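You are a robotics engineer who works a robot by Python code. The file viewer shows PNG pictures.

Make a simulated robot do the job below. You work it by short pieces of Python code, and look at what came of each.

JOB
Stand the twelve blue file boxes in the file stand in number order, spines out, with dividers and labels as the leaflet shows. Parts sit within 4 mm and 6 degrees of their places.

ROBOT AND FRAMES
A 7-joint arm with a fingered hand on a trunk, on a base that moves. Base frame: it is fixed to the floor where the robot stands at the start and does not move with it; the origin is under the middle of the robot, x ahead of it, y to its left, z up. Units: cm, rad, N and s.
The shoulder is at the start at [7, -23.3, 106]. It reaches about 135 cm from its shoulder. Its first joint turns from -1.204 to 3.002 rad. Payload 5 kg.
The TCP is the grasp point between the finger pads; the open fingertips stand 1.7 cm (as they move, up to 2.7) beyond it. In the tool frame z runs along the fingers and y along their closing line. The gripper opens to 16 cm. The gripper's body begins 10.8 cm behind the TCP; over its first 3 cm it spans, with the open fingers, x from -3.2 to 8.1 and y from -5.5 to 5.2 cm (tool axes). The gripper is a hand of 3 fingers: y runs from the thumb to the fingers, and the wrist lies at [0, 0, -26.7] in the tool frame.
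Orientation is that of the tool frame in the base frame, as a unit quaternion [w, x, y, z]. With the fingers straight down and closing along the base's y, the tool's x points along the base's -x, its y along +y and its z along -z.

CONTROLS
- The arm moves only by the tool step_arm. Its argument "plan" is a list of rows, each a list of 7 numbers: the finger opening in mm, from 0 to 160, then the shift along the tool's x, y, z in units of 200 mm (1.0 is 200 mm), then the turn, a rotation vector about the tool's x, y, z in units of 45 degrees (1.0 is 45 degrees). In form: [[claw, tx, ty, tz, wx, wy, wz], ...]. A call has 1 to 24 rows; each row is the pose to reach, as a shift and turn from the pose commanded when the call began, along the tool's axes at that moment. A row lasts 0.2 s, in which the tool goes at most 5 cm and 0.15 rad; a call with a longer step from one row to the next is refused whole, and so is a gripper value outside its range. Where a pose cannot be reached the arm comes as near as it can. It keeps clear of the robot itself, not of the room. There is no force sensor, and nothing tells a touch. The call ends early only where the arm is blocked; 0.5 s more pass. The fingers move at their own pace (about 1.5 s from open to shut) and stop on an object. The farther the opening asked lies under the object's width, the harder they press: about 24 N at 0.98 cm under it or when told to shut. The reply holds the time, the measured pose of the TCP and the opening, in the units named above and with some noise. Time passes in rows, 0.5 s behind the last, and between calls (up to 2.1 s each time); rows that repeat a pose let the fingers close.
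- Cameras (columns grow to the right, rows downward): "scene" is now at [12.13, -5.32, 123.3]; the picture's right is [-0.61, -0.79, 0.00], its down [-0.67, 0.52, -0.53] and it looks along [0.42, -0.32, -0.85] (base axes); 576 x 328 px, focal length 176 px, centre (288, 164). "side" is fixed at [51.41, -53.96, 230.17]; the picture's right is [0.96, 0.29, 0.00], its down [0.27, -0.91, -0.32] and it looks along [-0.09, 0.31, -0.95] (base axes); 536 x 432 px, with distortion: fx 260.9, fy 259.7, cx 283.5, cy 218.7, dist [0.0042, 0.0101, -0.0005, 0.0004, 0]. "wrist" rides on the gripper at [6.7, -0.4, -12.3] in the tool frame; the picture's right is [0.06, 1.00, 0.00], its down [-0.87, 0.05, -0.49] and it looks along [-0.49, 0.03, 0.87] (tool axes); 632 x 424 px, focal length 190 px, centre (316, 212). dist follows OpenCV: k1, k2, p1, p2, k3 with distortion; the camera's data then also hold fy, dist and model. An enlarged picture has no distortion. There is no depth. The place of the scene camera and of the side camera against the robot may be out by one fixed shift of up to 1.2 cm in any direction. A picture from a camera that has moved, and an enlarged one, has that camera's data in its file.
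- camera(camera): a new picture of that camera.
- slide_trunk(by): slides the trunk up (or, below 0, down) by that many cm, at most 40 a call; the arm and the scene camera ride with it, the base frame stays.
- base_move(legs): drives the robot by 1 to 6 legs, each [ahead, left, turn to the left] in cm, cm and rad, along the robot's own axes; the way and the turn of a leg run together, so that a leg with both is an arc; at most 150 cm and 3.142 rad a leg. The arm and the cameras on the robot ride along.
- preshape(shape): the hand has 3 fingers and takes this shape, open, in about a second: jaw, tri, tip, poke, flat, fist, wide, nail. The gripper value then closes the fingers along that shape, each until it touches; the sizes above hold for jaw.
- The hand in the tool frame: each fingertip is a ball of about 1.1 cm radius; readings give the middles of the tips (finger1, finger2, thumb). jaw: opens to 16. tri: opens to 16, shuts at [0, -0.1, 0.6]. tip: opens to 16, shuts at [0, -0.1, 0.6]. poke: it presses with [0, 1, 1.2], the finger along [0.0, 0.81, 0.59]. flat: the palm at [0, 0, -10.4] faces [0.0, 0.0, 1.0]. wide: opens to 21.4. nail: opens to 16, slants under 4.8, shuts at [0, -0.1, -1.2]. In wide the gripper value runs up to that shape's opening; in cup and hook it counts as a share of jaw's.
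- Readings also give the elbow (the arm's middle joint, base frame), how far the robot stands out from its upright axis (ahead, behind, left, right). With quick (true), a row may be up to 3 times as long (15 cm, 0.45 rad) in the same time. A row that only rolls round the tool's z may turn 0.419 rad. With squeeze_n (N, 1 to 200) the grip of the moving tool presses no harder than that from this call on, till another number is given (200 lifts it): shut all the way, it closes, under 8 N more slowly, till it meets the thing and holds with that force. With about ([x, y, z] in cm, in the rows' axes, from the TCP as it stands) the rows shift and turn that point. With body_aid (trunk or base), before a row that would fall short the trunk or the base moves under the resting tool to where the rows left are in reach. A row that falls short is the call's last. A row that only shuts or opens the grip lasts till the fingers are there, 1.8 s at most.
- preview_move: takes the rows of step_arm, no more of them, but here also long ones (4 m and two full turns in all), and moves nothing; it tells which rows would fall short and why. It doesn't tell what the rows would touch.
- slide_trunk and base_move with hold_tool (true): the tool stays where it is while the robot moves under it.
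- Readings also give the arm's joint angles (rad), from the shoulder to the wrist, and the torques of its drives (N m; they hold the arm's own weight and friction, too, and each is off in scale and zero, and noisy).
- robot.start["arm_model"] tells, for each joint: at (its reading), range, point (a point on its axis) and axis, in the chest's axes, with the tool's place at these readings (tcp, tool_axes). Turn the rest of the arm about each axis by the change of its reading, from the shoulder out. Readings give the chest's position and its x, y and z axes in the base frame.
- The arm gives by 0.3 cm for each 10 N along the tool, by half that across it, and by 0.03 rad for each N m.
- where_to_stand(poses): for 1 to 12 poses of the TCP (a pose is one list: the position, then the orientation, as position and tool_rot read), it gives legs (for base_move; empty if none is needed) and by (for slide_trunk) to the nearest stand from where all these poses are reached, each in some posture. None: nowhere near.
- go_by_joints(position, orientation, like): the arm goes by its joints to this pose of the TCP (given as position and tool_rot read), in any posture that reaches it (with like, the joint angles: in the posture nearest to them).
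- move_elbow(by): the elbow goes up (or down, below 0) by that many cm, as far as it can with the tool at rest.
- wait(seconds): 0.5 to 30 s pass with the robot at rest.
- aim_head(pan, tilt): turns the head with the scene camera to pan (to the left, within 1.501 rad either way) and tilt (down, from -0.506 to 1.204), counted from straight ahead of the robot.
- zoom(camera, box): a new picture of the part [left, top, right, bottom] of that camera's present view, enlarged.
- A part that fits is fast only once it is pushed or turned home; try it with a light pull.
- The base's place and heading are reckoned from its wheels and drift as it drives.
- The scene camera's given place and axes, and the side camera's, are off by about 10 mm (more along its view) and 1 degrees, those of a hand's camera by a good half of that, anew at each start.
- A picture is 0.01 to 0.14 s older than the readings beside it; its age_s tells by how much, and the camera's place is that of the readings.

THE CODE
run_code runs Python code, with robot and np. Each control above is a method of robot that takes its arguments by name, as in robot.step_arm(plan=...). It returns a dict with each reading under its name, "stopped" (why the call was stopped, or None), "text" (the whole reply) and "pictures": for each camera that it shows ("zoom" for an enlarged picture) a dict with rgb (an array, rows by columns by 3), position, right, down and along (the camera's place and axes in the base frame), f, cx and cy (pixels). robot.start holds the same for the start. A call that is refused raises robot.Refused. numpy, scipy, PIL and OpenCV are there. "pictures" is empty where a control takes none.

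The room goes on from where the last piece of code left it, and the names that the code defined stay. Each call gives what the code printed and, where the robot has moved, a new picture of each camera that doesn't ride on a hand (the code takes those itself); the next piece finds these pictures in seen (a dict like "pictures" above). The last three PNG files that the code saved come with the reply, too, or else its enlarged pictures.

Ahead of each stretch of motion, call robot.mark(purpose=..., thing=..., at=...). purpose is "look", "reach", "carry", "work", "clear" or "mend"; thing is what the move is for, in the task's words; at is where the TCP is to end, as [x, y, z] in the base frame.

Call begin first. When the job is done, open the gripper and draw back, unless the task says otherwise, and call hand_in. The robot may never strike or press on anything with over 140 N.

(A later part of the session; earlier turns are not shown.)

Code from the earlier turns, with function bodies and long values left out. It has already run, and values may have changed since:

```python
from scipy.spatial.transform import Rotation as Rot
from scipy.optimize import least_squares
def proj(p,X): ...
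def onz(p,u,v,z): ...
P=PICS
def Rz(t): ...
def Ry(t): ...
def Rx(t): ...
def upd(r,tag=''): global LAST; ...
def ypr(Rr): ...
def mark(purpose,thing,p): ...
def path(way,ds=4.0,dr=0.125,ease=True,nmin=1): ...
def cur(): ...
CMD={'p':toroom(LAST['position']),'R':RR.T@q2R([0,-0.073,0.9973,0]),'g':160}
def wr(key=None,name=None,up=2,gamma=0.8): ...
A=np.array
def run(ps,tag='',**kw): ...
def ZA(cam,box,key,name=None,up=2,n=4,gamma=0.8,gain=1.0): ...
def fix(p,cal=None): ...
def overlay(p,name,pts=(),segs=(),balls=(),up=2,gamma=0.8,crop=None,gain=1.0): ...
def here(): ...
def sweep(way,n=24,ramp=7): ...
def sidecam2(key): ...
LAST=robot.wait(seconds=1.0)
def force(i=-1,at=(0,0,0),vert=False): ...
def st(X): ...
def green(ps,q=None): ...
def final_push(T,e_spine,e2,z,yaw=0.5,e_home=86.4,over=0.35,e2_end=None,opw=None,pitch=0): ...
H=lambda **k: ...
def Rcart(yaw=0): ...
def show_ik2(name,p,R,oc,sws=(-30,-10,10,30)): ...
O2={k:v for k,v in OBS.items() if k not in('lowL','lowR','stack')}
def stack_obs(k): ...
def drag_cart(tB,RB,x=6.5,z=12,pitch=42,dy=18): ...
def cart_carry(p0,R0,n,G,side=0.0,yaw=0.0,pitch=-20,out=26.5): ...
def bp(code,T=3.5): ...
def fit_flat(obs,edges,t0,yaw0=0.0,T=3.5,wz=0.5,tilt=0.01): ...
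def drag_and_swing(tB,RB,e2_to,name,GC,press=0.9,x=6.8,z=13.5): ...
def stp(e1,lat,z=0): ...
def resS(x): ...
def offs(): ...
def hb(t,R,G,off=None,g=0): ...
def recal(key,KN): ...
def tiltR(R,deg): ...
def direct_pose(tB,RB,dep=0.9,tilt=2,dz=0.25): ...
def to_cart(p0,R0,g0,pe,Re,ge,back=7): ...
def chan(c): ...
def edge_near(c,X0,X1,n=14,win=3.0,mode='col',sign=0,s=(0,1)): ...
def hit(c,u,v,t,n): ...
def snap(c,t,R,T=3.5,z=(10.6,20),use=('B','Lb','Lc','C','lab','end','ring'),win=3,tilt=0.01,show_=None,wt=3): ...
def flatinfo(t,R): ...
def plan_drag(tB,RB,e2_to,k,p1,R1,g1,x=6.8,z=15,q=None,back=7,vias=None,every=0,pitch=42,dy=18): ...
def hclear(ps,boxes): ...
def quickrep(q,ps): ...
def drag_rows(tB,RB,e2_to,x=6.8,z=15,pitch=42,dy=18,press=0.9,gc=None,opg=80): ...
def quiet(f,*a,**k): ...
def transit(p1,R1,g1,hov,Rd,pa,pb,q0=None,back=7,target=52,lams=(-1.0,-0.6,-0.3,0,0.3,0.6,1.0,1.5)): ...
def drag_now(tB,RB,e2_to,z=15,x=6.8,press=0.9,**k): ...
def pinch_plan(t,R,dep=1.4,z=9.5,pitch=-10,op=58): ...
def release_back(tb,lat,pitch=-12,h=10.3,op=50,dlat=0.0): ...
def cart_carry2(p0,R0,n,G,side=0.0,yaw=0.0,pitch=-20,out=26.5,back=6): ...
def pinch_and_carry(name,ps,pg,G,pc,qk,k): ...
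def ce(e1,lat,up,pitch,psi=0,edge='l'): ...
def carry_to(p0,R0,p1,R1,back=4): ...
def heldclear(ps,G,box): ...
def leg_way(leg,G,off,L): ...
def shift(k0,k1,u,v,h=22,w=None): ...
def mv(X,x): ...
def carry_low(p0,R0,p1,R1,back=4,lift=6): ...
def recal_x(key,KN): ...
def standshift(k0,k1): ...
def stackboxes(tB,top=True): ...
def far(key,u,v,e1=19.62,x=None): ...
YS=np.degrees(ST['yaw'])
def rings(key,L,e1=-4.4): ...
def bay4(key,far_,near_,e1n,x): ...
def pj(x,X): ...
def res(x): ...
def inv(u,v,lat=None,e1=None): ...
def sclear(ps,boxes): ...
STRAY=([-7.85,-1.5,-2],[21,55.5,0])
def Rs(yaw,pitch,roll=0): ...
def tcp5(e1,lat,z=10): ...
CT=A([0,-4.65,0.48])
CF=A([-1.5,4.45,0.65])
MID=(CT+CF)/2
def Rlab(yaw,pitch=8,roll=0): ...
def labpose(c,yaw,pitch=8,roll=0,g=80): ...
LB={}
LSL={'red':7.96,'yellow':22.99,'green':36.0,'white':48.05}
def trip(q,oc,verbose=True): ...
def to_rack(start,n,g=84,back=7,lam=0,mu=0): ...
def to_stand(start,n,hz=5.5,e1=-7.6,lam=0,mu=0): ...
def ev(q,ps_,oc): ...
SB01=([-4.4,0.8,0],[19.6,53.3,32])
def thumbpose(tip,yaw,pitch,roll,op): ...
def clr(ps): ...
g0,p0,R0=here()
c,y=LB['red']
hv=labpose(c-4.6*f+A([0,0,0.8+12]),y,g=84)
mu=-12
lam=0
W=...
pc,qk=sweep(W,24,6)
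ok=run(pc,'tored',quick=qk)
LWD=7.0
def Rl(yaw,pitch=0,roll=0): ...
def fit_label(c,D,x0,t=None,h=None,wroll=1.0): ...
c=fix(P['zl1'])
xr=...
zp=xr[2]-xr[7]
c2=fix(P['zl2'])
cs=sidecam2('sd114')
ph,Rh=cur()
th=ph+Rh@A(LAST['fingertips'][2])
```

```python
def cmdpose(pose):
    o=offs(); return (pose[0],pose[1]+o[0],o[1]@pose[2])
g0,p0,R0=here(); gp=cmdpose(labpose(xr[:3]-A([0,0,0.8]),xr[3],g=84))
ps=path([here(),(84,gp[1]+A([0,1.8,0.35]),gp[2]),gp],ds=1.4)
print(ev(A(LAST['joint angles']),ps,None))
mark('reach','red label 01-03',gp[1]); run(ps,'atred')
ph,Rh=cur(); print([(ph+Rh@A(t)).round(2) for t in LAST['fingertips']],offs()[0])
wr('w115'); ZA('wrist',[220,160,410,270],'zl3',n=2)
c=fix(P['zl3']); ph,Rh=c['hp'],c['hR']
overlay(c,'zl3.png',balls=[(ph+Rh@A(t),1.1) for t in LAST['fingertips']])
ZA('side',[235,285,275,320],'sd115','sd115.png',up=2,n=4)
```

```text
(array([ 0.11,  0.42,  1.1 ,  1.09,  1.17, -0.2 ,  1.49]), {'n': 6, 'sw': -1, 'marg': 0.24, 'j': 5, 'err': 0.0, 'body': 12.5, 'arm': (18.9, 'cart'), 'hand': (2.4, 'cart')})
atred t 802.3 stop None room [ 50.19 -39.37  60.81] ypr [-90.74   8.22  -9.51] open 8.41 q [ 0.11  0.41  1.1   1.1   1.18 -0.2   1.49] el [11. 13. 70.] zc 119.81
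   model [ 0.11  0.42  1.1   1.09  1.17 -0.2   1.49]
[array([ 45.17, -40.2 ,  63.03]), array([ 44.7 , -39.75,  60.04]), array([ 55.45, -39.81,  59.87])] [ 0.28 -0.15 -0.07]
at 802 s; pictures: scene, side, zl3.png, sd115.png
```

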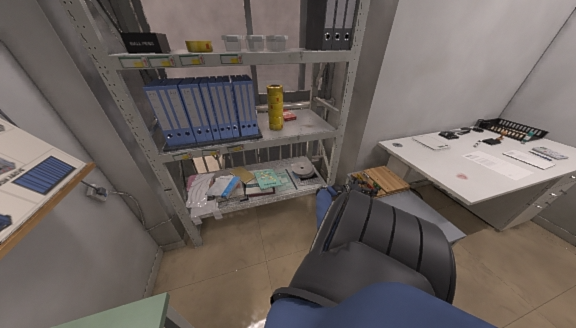

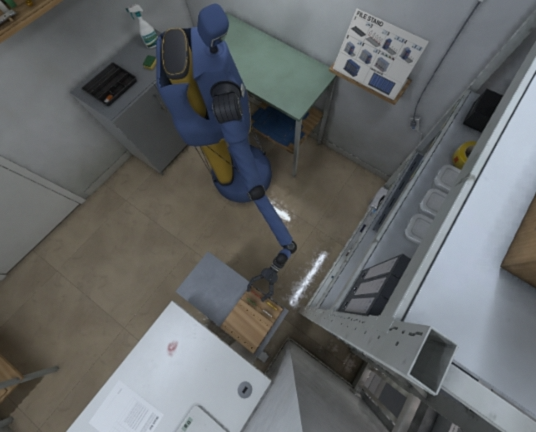

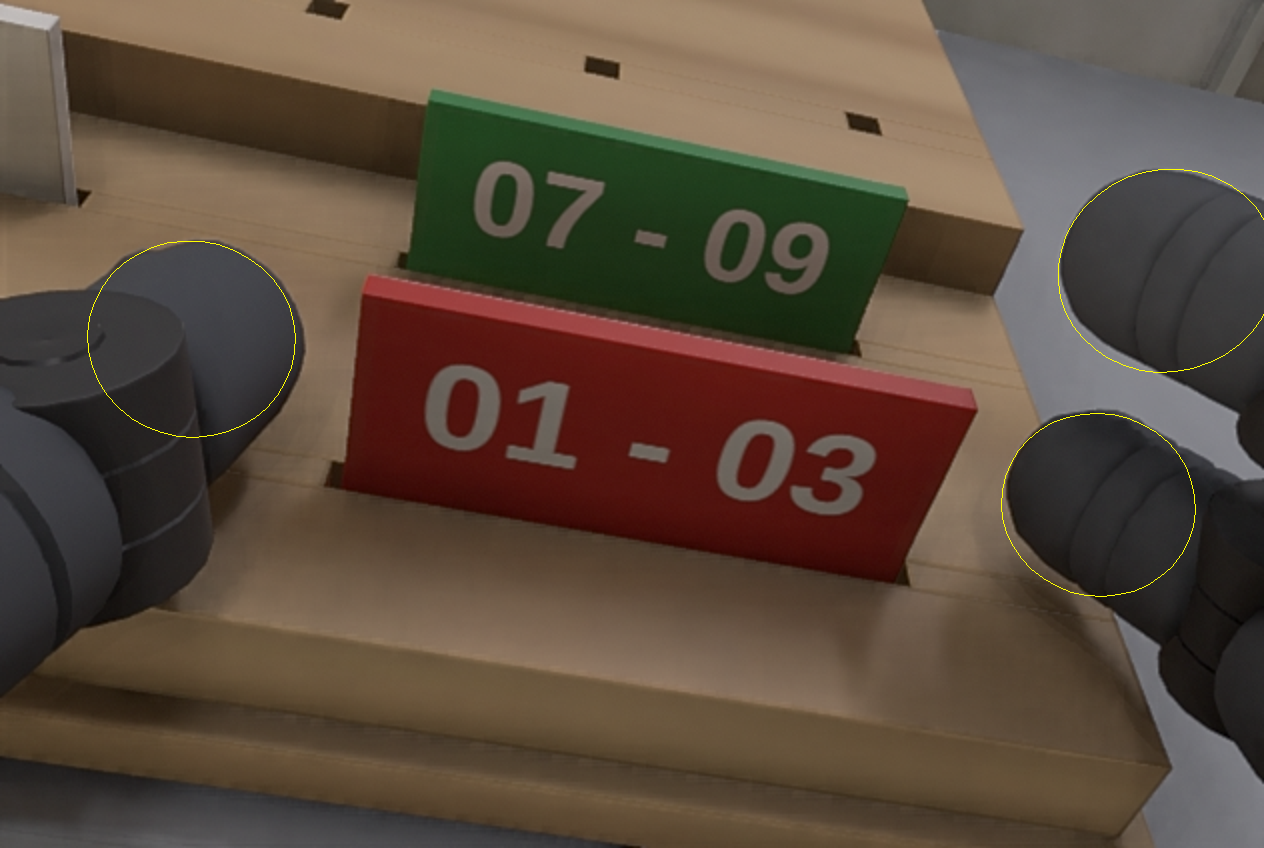

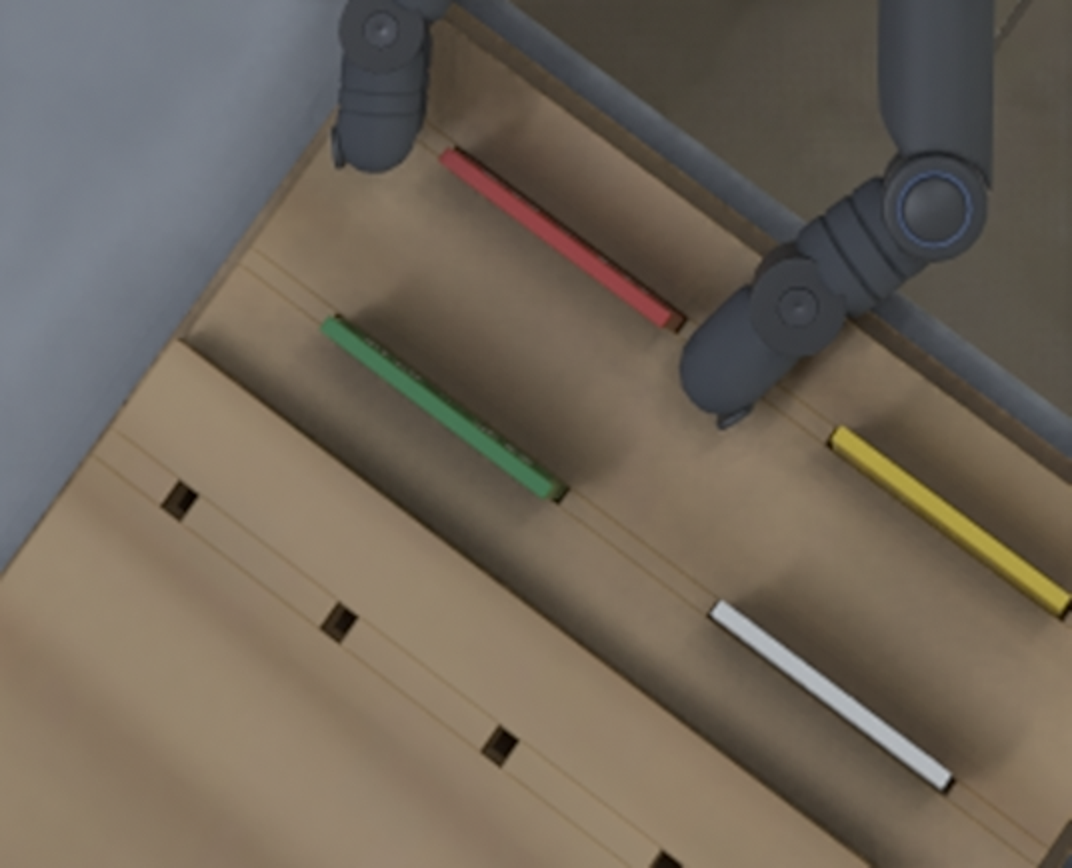

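```python
c=fix(P['zl3'])
xr2=fit_label(c,{'TfL':(363,295),'TbL':(368,275),'TfR':(977,409),'TbR':(972,389),'BfL':(342,488),'BfR':(895,581)},xr[:6],t=0.4)
R=Rl(*xr2[3:6]); ph,Rh=c['hp'],c['hR']
print([((ph+Rh@A(t)-xr2[:3])@R).round(2) for t in LAST['fingertips']],[((ph+Rh@t-xr2[:3])@R).round(2) for t in (CT,CF)])
cs=sidecam2('sd115'); a,b=onz(cs,447/2,156/2,61.3),onz(cs,673/2,321/2,61.3); d=(b-a)/np.linalg.norm(b-a); nn=A([d[1],-d[0],0])
print((onz(cs,725/2,371/2,60.3)-a)@nn,(onz(cs,378/2,127/2,63.4)-a)@nn)
ZA('side',[251,296,269,311],'sd115b','sd115b.png',up=2,n=6)
```

```text
label [ 50.16 -39.76  61.01 -89.08   0.24  -0.1    0.4    2.82] res 1.1
[array([ 0.24, -4.98,  1.94]), array([-0.2 , -5.43, -1.04]), array([ 0.05,  5.33, -1.18])] [array([ 0.01,  4.65, -1.08]), array([-0.09, -4.58, -1.11])]
0.253044493791861 0.37024734097349554
at 802 s; pictures: sd115b.png
```

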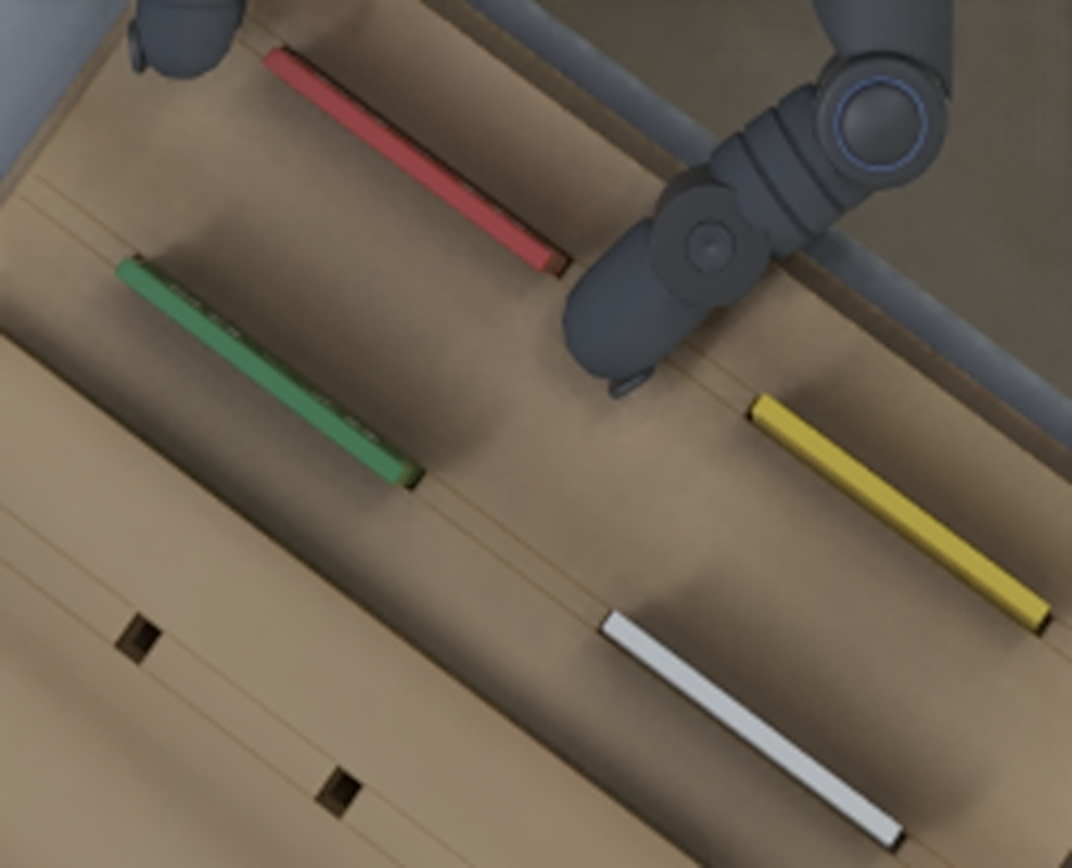

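```python
g0,p0,R0=here(); m=p0+R0@MID; R1_=Rz(np.radians(1.2))@R0; p1=m+A([0,0,0.25])-R1_@MID
run([(84,(p0+p1)/2,Rz(np.radians(0.6))@R0),(84,p1,R1_),(84,p1,R1_),(58,p1,R1_)],'pinchred',squeeze_n=6)
ph,Rh=cur(); print(LAST['fingertips'],LAST['opening'],force(-1))
wr('w116'); ZA('wrist',[220,160,410,270],'zl4','zl4.png',n=2)
ZA('side',[251,293,269,308],'sd116','sd116.png',up=2,n=6)
```

```text
pinchred t 804.1 stop None room [ 50.29 -39.38  61.08] ypr [-89.29   8.15  -9.56] open 6.25 q [ 0.09  0.41  1.1   1.13  1.17 -0.21  1.48] el [10. 13. 70.] zc 119.81
   model [ 0.09  0.41  1.1   1.12  1.16 -0.21  1.48]
[[1.49, 3.9, 0.58], [-1.52, 4.4, 0.63], [0.0, -4.38, 0.51]] 6.25 (array([ 0. , -2.3,  0.5]), array([0.8, 2.3, 0.9]), array([ 2.3, -1.4,  0.8,  0.4, -0. , -0.3, -0.1]))
at 804 s; pictures: scene, side, zl4.png, sd116.png
```

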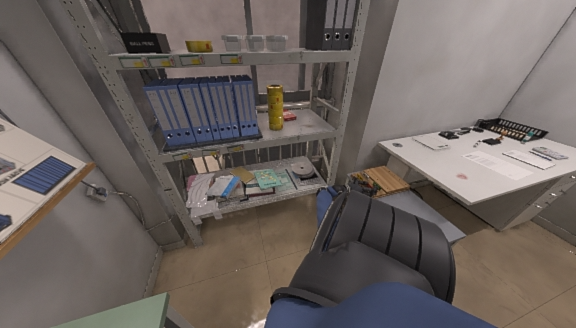

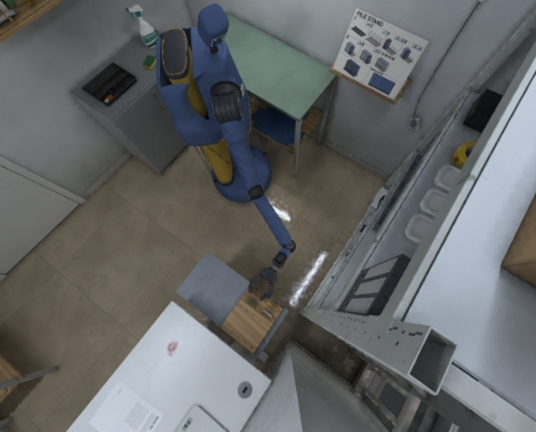

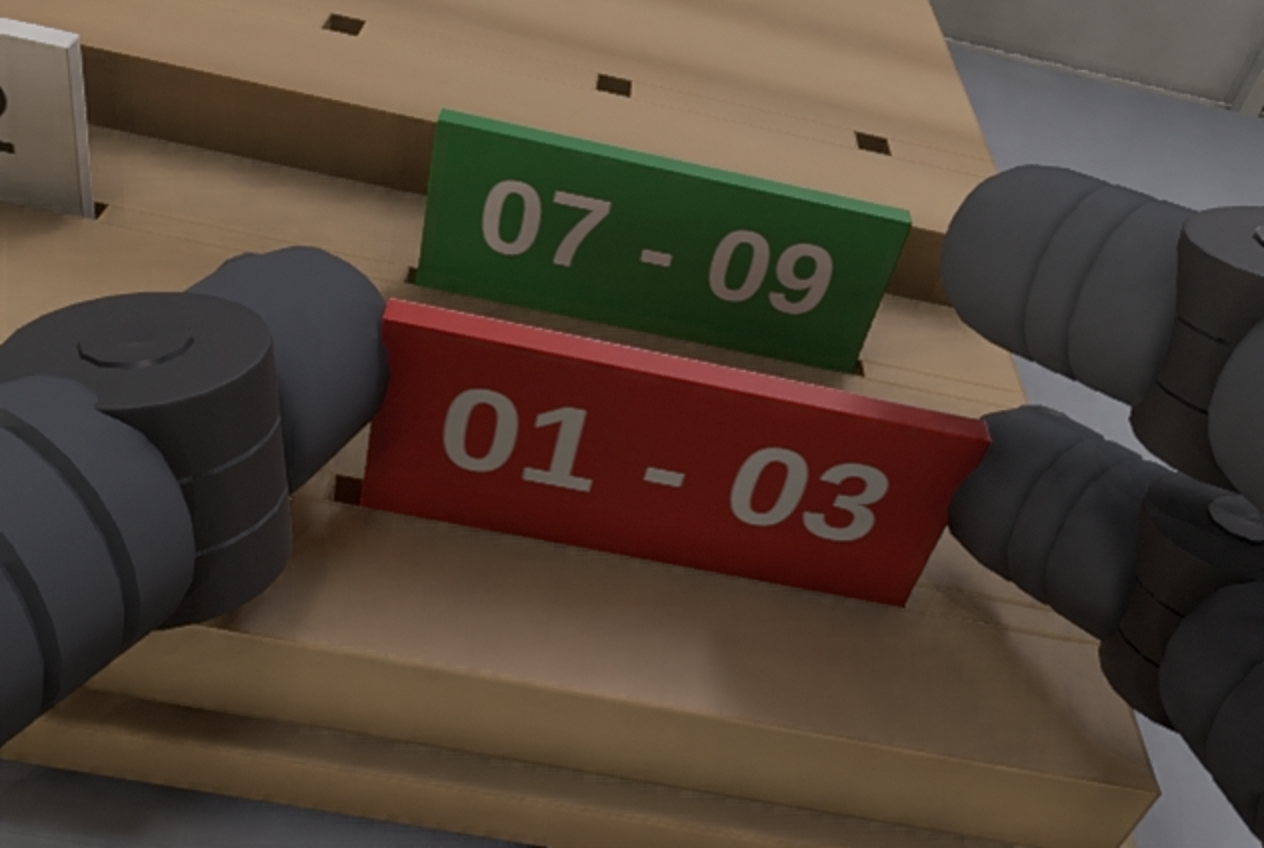

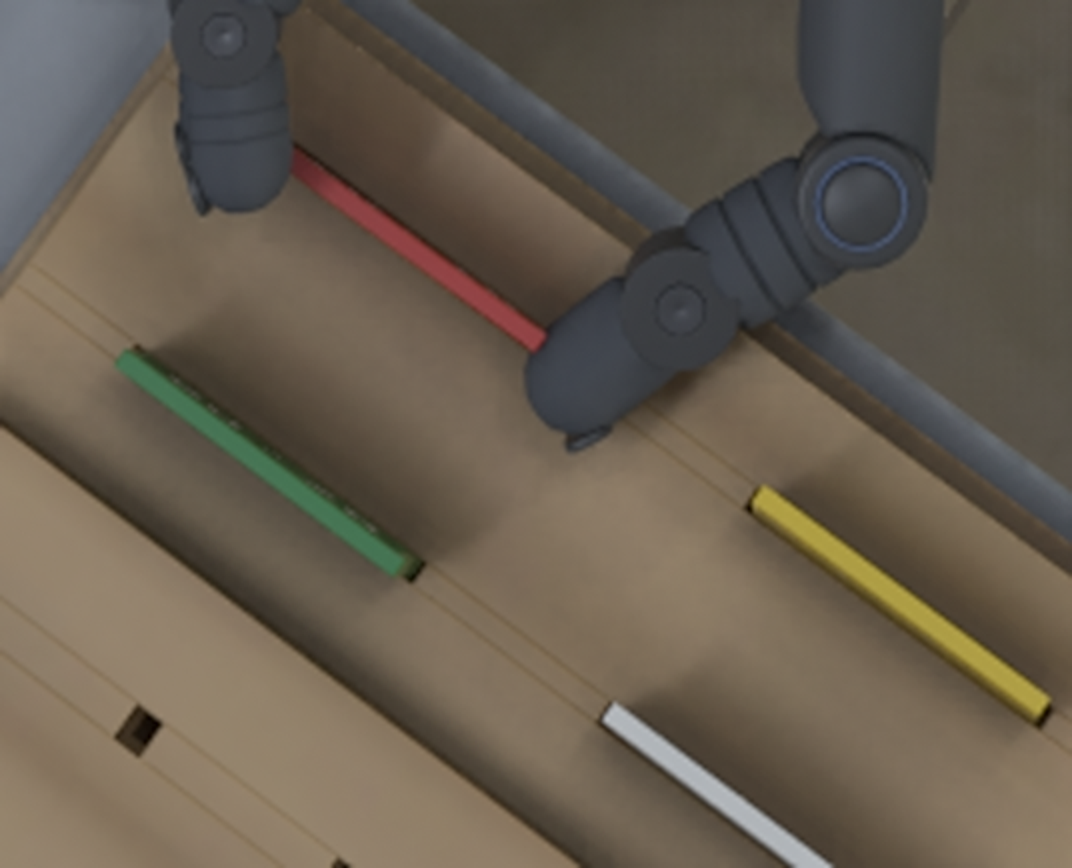

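```python
g0,p0,R0=here(); ps=path([here(),(g0,p0+A([0.1,0,1.3]),R0),(g0,p0+A([0.1,0,2.8]),R0)],ds=0.7)
mark('carry','red label 01-03',ps[-1][1]); run(ps,'liftred')
print(LAST['fingertips'],LAST['opening'],force(-1))
wr('w117'); ZA('wrist',[220,160,410,270],'zl5','zl5.png',n=2)
```

```text
liftred t 805.9 stop None room [ 50.24 -39.27  63.9 ] ypr [-89.59   8.18  -9.65] open 6.15 q [ 0.09  0.4   1.1   1.2   1.18 -0.24  1.42] el [10. 13. 70.] zc 119.81
   model [ 0.09  0.41  1.1   1.18  1.17 -0.24  1.43]
[[1.54, 3.68, 0.65], [-1.52, 4.4, 0.63], [0.0, -4.38, 0.51]] 6.15 (array([ 0.3, -2.2, -0.2]), array([0.8, 2.4, 0.9]), array([ 1.8, -0.5, -0. ,  0.1,  0.1, -0.1, -0.1]))
at 806 s; pictures: scene, side, zl5.png
```

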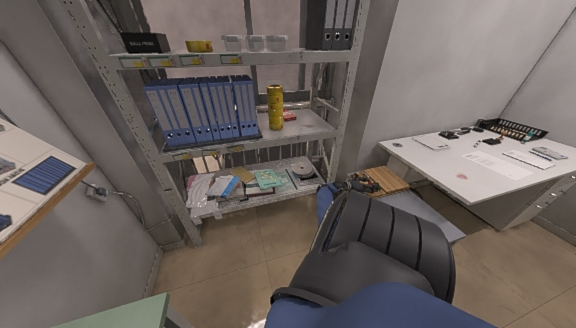

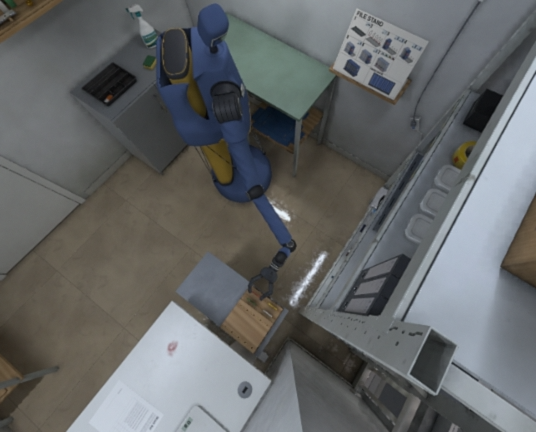

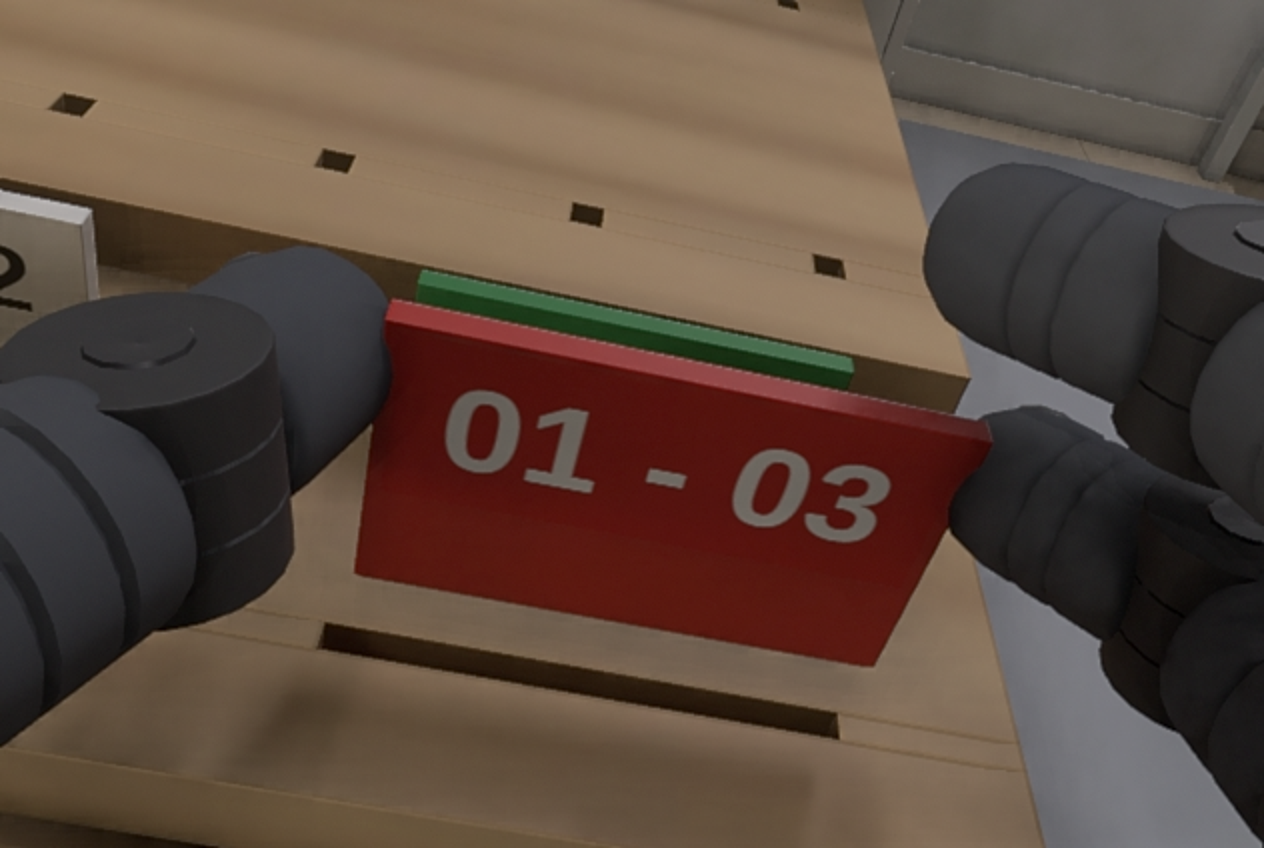

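```python
c=fix(P['zl5'])
xh=fit_label(c,{'TfL':(385,320),'TbL':(391,299),'TfR':(991,443),'TbR':(986,422),'BfL':(354,573),'BfR':(874,666)},np.r_[xr2[:2],xr2[2]+2.8,xr2[3:6]],t=0.4,wroll=10)
ph,Rh=c['hp'],c['hR']; R=Rl(*xh[3:6]); GL=(Rh.T@(xh[:3]-ph),Rh.T@R); print(GL[0],[((ph+Rh@A(t)-xh[:3])@R).round(2) for t in LAST['fingertips']])
def hand_for(top,R,g=None,G=None):
    G=G or GL; Rh=R@G[1].T; return (CMD['g'] if g is None else g,A(top,float)-Rh@G[0],Rh)
def carry_way(n,hz=1.3,e1=-7.0,lam=12,mu=0):
    g0,p0,R0=here(); y0=ypr(R0)[0]; hv=hand_for(stp(e1,LSL[n],4.0+hz),Rl(YS)); p1=hv[1]
    mid=A([0.5*(p1[0]-7+p0[0])+4,0.45*p1[1]+0.55*p0[1]+3,0.45*p1[2]+0.55*p0[2]+6])
    return [here(),(g0,p0+A([1.5,3.5,4.5]),Rlab(y0+5,8+0.2*mu)),(g0,mid,Rlab(-48+lam,8+mu)),(g0,p1+A([-6,-7,1.2]),Rlab(-6,8+0.2*mu)),(g0,p1+A([-2,-1.2,0.5]),hv[2]),hv]
W=carry_way('red'); pc,qk=sweep(W,24,6); print(qk,ev(A(LAST['joint angles']),pc,None)); print(sclear(pc,[SB01,STRAY])[-8:],hclear(pc,[O2['postL'],O2['mid']]).round(1)[-8:])
pn=path(W); print(len(pn))
```

```text
label [ 50.11 -39.64  63.86 -89.03  -1.05   0.11   0.4    4.05] res 0.7
[-0.03  0.33  0.44] [array([ 0.53, -3.05,  2.05]), array([ 0.03, -4.27, -0.81]), array([-0.02,  4.64, -0.77])]
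sweep: max step 7.2 0.105
True (array([ 0.71, -0.01,  0.14,  1.43,  0.77, -0.53,  0.94]), {'n': 24, 'sw': -11, 'marg': 0.29, 'j': 5, 'err': 0.01, 'body': 4.3, 'arm': (6.3, 'green'), 'hand': (4.8, 'mid')})
[8.36 7.88 7.14 6.05 4.35 2.33 1.2  1.02] [6.4 6.9 7.  6.6 5.9 5.3 4.1 4. ]
33
at 806 s; pictures: none, as the robot has not moved
```

```python
mark('carry','red label 01-03',stp(-6.45,LSL['red'],2.4)); run(pc,'carryred',quick=qk)
print(LAST['fingertips'],LAST['opening'],offs()[0],st(cur()[0]))
wr('w118'); wr('w118','w118.png'); ZA('wrist',[220,170,410,290],'zl6','zl6.png',n=3,gamma=0.6)
```

```text
carryred t 811.2 stop None room [83.54 74.34 97.16] ypr [ 1.    9.32 -9.78] open 6.16 q [ 0.71 -0.01  0.13  1.43  0.78 -0.53  0.94] el [17. 54. 80.] zc 119.86
   model [ 0.71 -0.01  0.14  1.43  0.77 -0.53  0.94]
[[1.54, 3.68, 0.65], [-1.52, 4.4, 0.63], [0.03, -4.2, 0.36]] 6.16 [-0.16 -0.49  0.23] [-7.26 -7.15  5.11]
at 811 s; pictures: scene, side, w118.png, zl6.png
```

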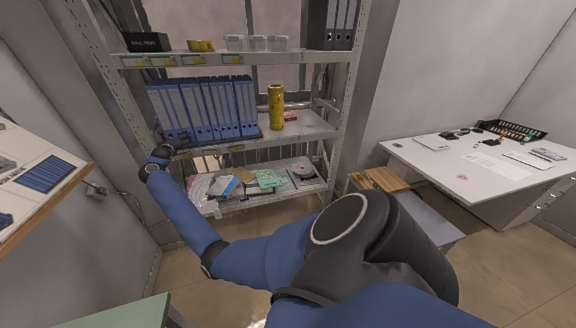

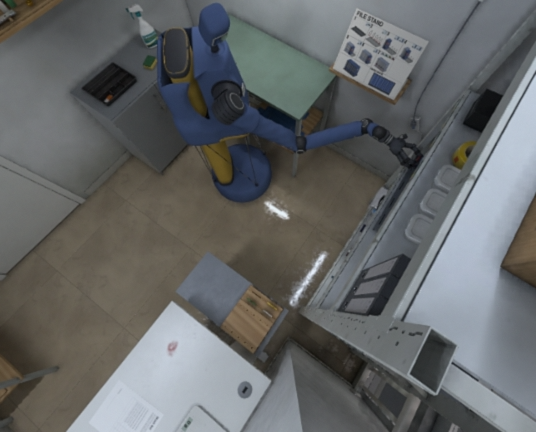

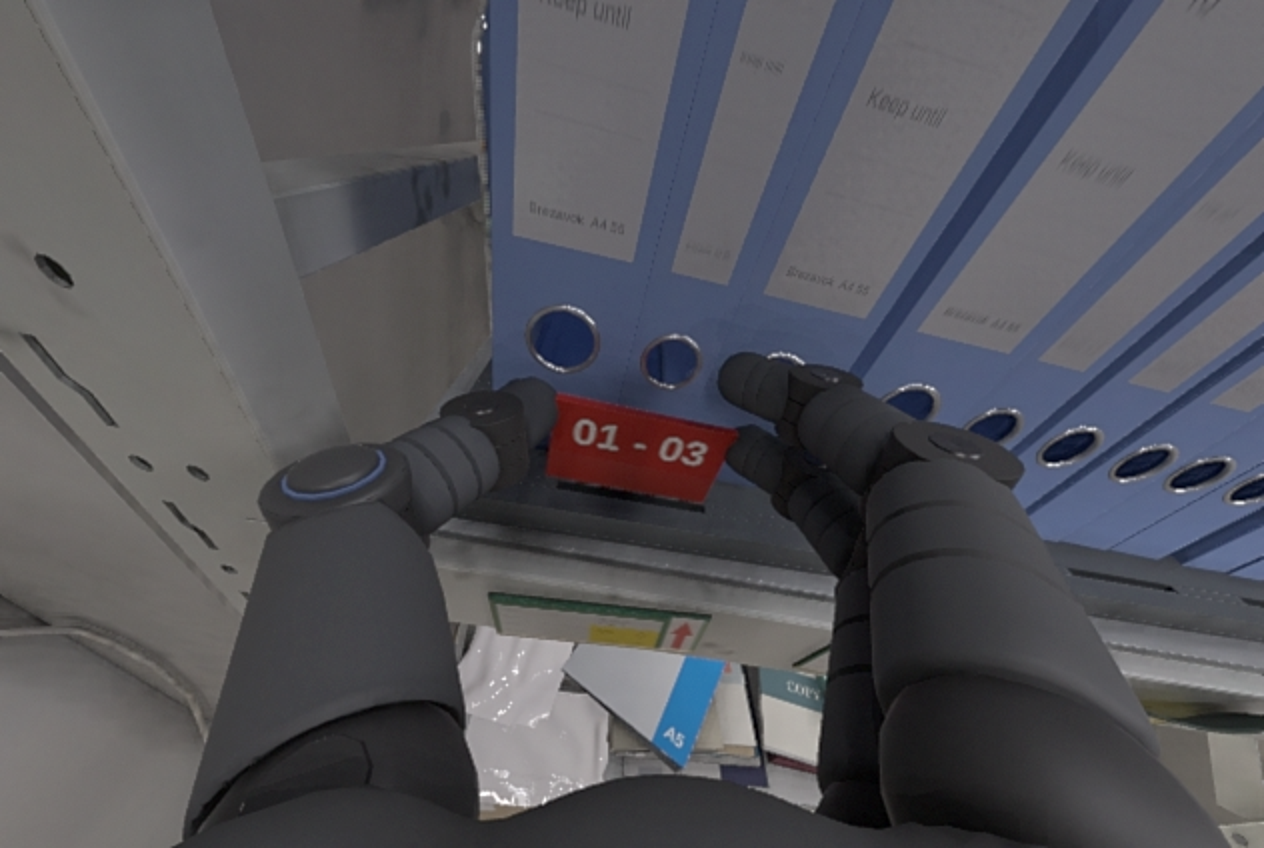

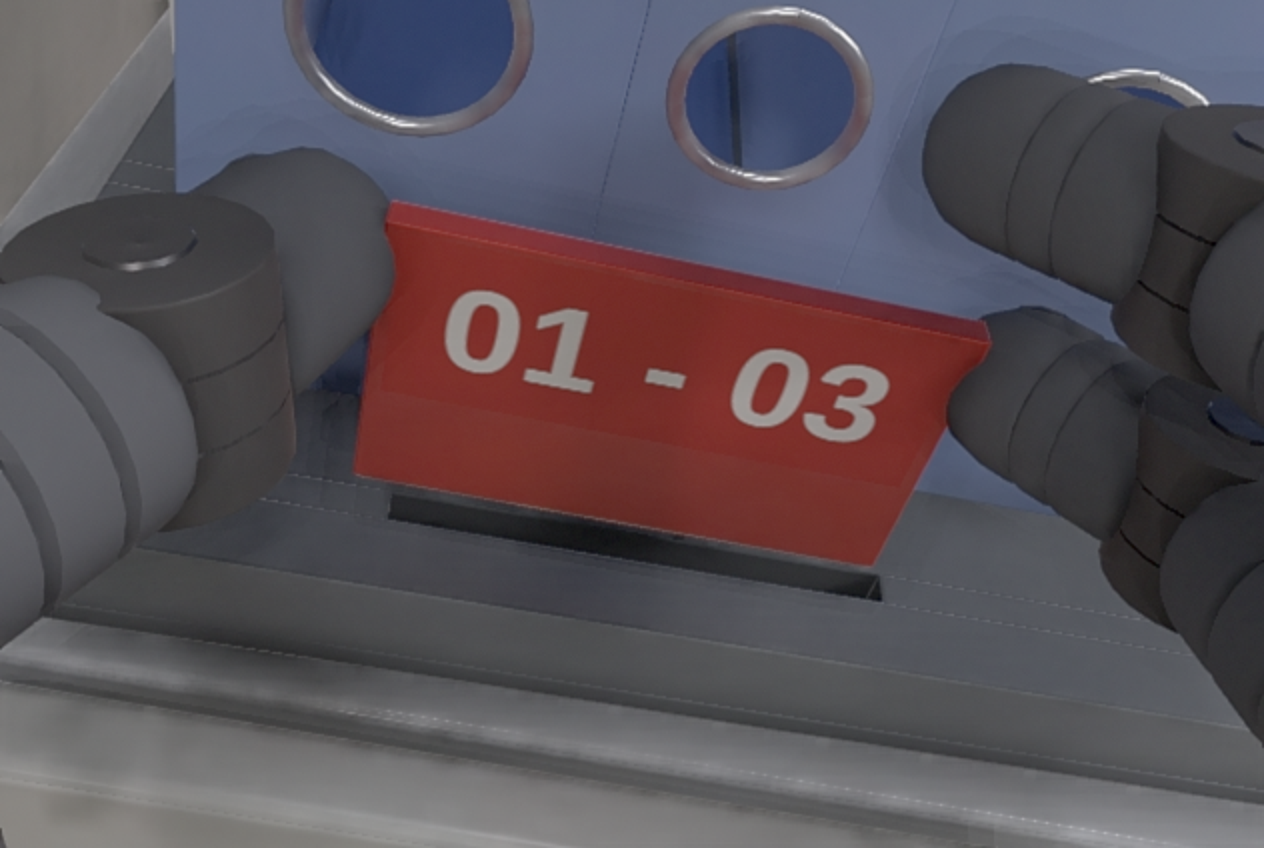

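```python
SLL,SLW=7.08,0.49
def fit_slot(c,D,x0,zsd=0.3):
    def corners(x):
        R=Rl(x[3]); return {k:x[:3]+R@A([(-1 if k[0]=='f' else 1)*SLW/2,(1 if k[1]=='L' else -1)*SLL/2,0]) for k in D}
    def res(x):
        C=corners(x); return np.r_[np.concatenate([proj(c,C[k])[0]*2-A(D[k]) for k in D])/1.0,(x[2]-x0[2])/zsd]
    o=least_squares(res,x0); print('slot',st(o.x[:3]),round(o.x[3]-YS,2),'res',o.fun[:-1].round(1)); return o.x
def relation(xl,xs):
    R=Rl(*xl[3:6]); Rs_=Rl(xs[3]); B=[(xl[:3]+R@A([0,s*3.5,-xl[7]])-xs[:3])@Rs_ for s in (1,-1)]
    print('bottom L (fwd,left,up)',B[0].round(3),'R',B[1].round(3),'mid',((B[0]+B[1])/2).round(3),'dyaw',round(xl[3]-xs[3],2),'pitch',round(xl[4],1),'roll',round(xl[5],2)); return B
def lab_now(c):
    R=c['hR']@GL[1]; return np.r_[c['hp']+c['hR']@GL[0],Rot.from_matrix(R).as_euler('ZYX',degrees=True)]
c=fix(P['zl6'])
xl=fit_label(c,{'TfL':(385,222),'TbL':(391,201),'TfR':(991,343),'TbR':(985,321),'BfL':(354,473),'BfR':(873,566)},lab_now(c),t=0.4,h=4.0,wroll=10)
xs=fit_slot(c,{'bL':(391,493),'fL':(389,518),'bR':(880,575),'fR':(882,600)},np.r_[stp(-6.45,7.96),YS]); relation(xl,xs); print(lab_now(c).round(2))
ZA('wrist',[266,228,366,264],'zl7','zl7.png',n=4,gamma=0.6)
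```

```text
label [83.99 74.09 97.13  1.74  0.61  0.11  0.4   4.  ] res 1.3
slot [-6.47 -7.93 -0.04] 0.57 res [ 2.2 -0.8 -2.1  0.9 -1.2 -1.1  1.1  1. ]
bottom L (fwd,left,up) [-0.35  4.03  1.12] R [-0.41 -2.97  1.11] mid [-0.38  0.53  1.12] dyaw -0.48 pitch 0.6 roll 0.11
[83.98 74.09 97.14  1.35  0.14 -0.03]
at 811 s; pictures: zl7.png
```

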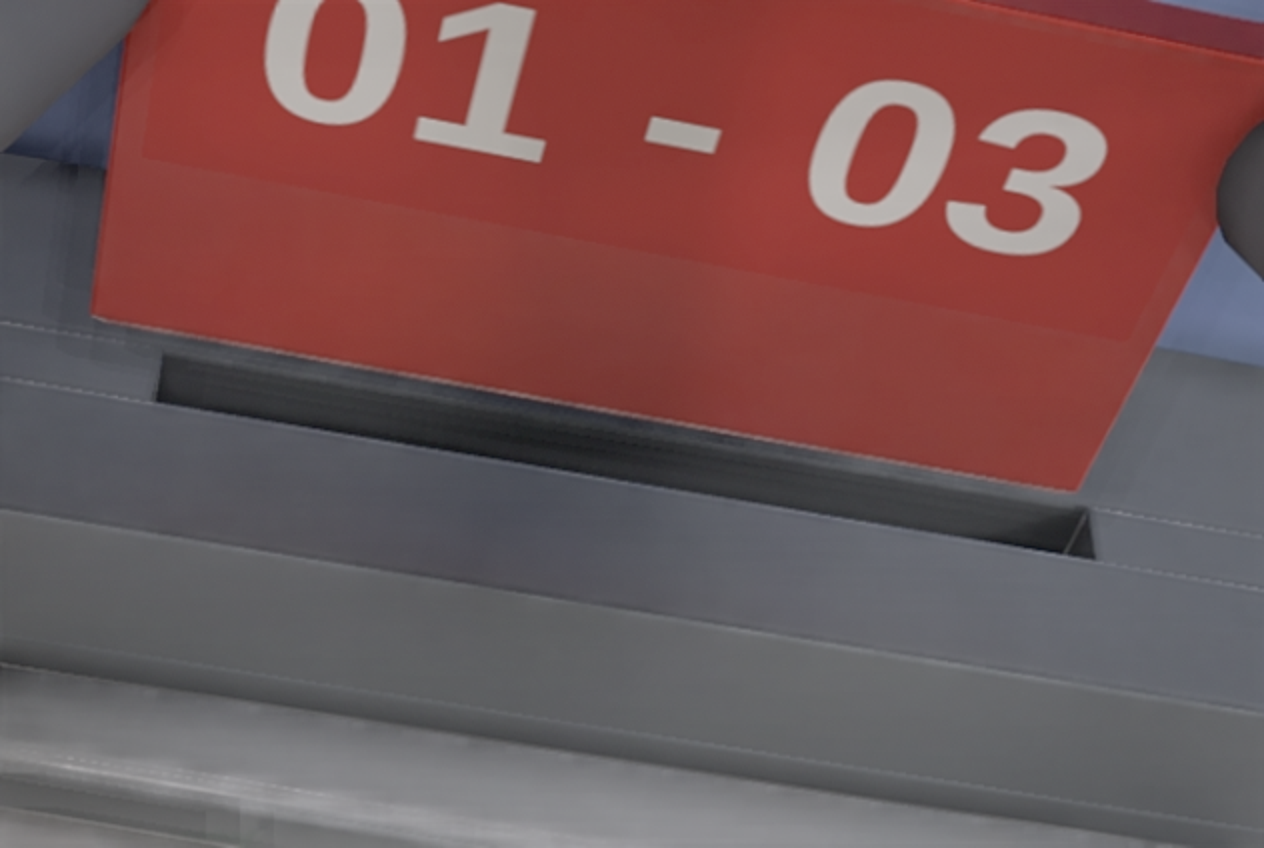

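```python
def setGL(c,xl):
    global GL
    GL=(c['hR'].T@(xl[:3]-c['hp']),c['hR'].T@Rl(*xl[3:6]))
def align(key,DL,DS,n):
    c=fix(P[key]); x0=lab_now(c)
    def cn(x): R=Rl(*x[3:6]); return [x[:3]+R@A([-0.2,s*3.5,-4.0]) for s in (1,-1)]
    o=least_squares(lambda x:np.r_[np.concatenate([proj(c,X)[0]*2-A(u) for X,u in zip(cn(x),DL)]),(x[:3]-x0[:3])/0.05,(x[3:]-x0[3:])/A([0.3,1,0.3])],x0)
    xl=np.r_[o.x,0.4,4.0]; xs=fit_slot(c,DS,np.r_[stp(-6.45,LSL[n]),YS],zsd=0.1); B=relation(xl,xs); return c,xl,xs,B
def move_label(c,xl,xs,up,fwd=0,left=0,pitch=0,roll=0,rot=True):
    """command that puts the label's bottom centre at (fwd,left,up) from the slot's centre"""
    R=Rl(*xl[3:6]); Rt=Rl(xs[3],pitch,roll) if rot else R; b=xl[:3]+R@A([0,0,-4.0]); bt=xs[:3]+Rl(xs[3])@A([fwd,left,up]); dR=Rt@R.T
    g0,p0,R0=here(); return (g0,p0+(bt-b)+(dR-np.eye(3))@(c['hp']-b),dR@R0)
setGL(c,xl)
c,xl,xs,B=align('zl7',[(90,315),(1077,491)],{'fL':(156,402),'bL':(162,352),'fR':(1096,559),'bR':(1088,507)},'red')
tg=move_label(c,xl,xs,0.3); print(tg[1]-CMD['p'],ypr(tg[2])-ypr(CMD['R']))
run(path([here(),tg],ds=0.4),'al')
ZA('wrist',[266,228,366,264],'zl8',n=1); ZA('wrist',[266,228,366,264],'zl8','zl8.png',n=4,gamma=0.6); print(offs()[0])
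```

```text
slot [-6.48 -7.93 -0.04] 0.57 res [-3.   0.5  3.  -0.3  0.1 -0.3 -0.1  0. ]
bottom L (fwd,left,up) [-0.32  4.03  1.09] R [-0.38 -2.97  1.07] mid [-0.34  0.53  1.08] dyaw -0.49 pitch 0.3 roll 0.18
[ 0.34 -0.5  -0.78] [ 0.47 -0.32 -0.18]
al t 812.4 stop None room [83.99 73.63 96.34] ypr [ 1.44  8.92 -9.93] open 6.16 q [ 0.69 -0.    0.14  1.44  0.75 -0.53  0.95] el [17. 53. 79.] zc 119.86
   model [ 0.69  0.    0.15  1.44  0.74 -0.53  0.96]
[-0.28 -0.28  0.27]
at 812 s; pictures: scene, side, zl8.png
```

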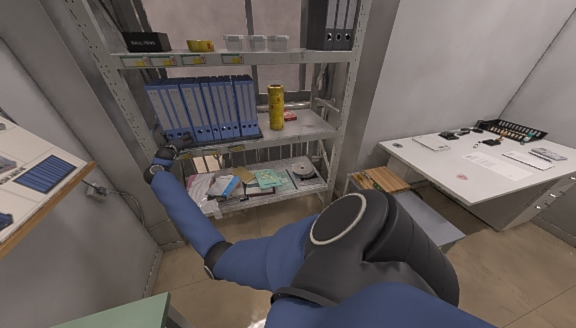

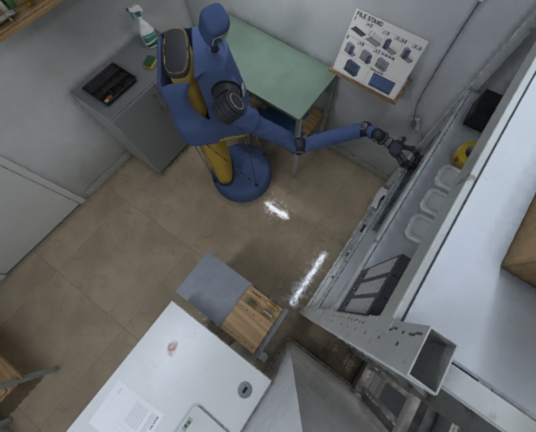

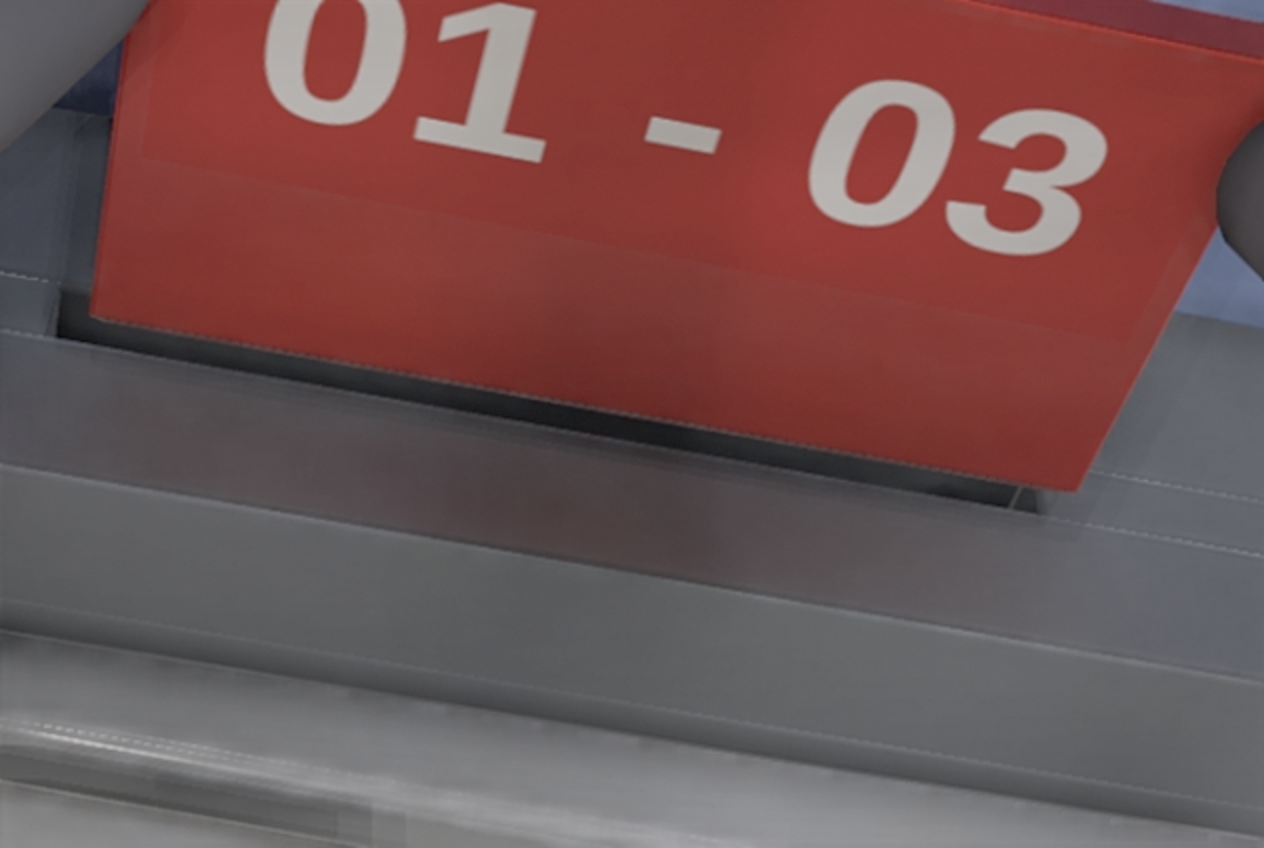

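```python
c,xl,xs,B=align('zl8',[(90,315),(1077,491)],{'fL':(56,337),'bL':(61,287),'fR':(1042,515)},'red')
tg=move_label(c,xl,xs,0.12,rot=False); print(tg[1]-CMD['p'])
run([tg],'al')
ZA('wrist',[266,228,366,264],'zl9',n=1); ZA('wrist',[266,228,366,264],'zl9','zl9.png',n=4,gamma=0.6); print(offs()[0])
```

```text
slot [-6.42 -7.94  0.  ] 0.47 res [-5.2  0.9  5.3 -0.4 -0.  -0.5]
bottom L (fwd,left,up) [-0.04  3.3   0.29] R [-0.04 -3.7   0.3 ] mid [-0.04 -0.2   0.29] dyaw 0.04 pitch -0.1 roll -0.08
[ 0.03  0.2  -0.18]
al t 813.0 stop None room [84.07 73.74 96.26] ypr [  1.33   8.98 -10.03] open 6.16 q [ 0.69 -0.    0.14  1.43  0.75 -0.52  0.96] el [17. 53. 79.] zc 119.86
   model [ 0.69 -0.    0.15  1.43  0.74 -0.53  0.96]
[-0.32 -0.19  0.17]
at 813 s; pictures: scene, side, zl9.png
```

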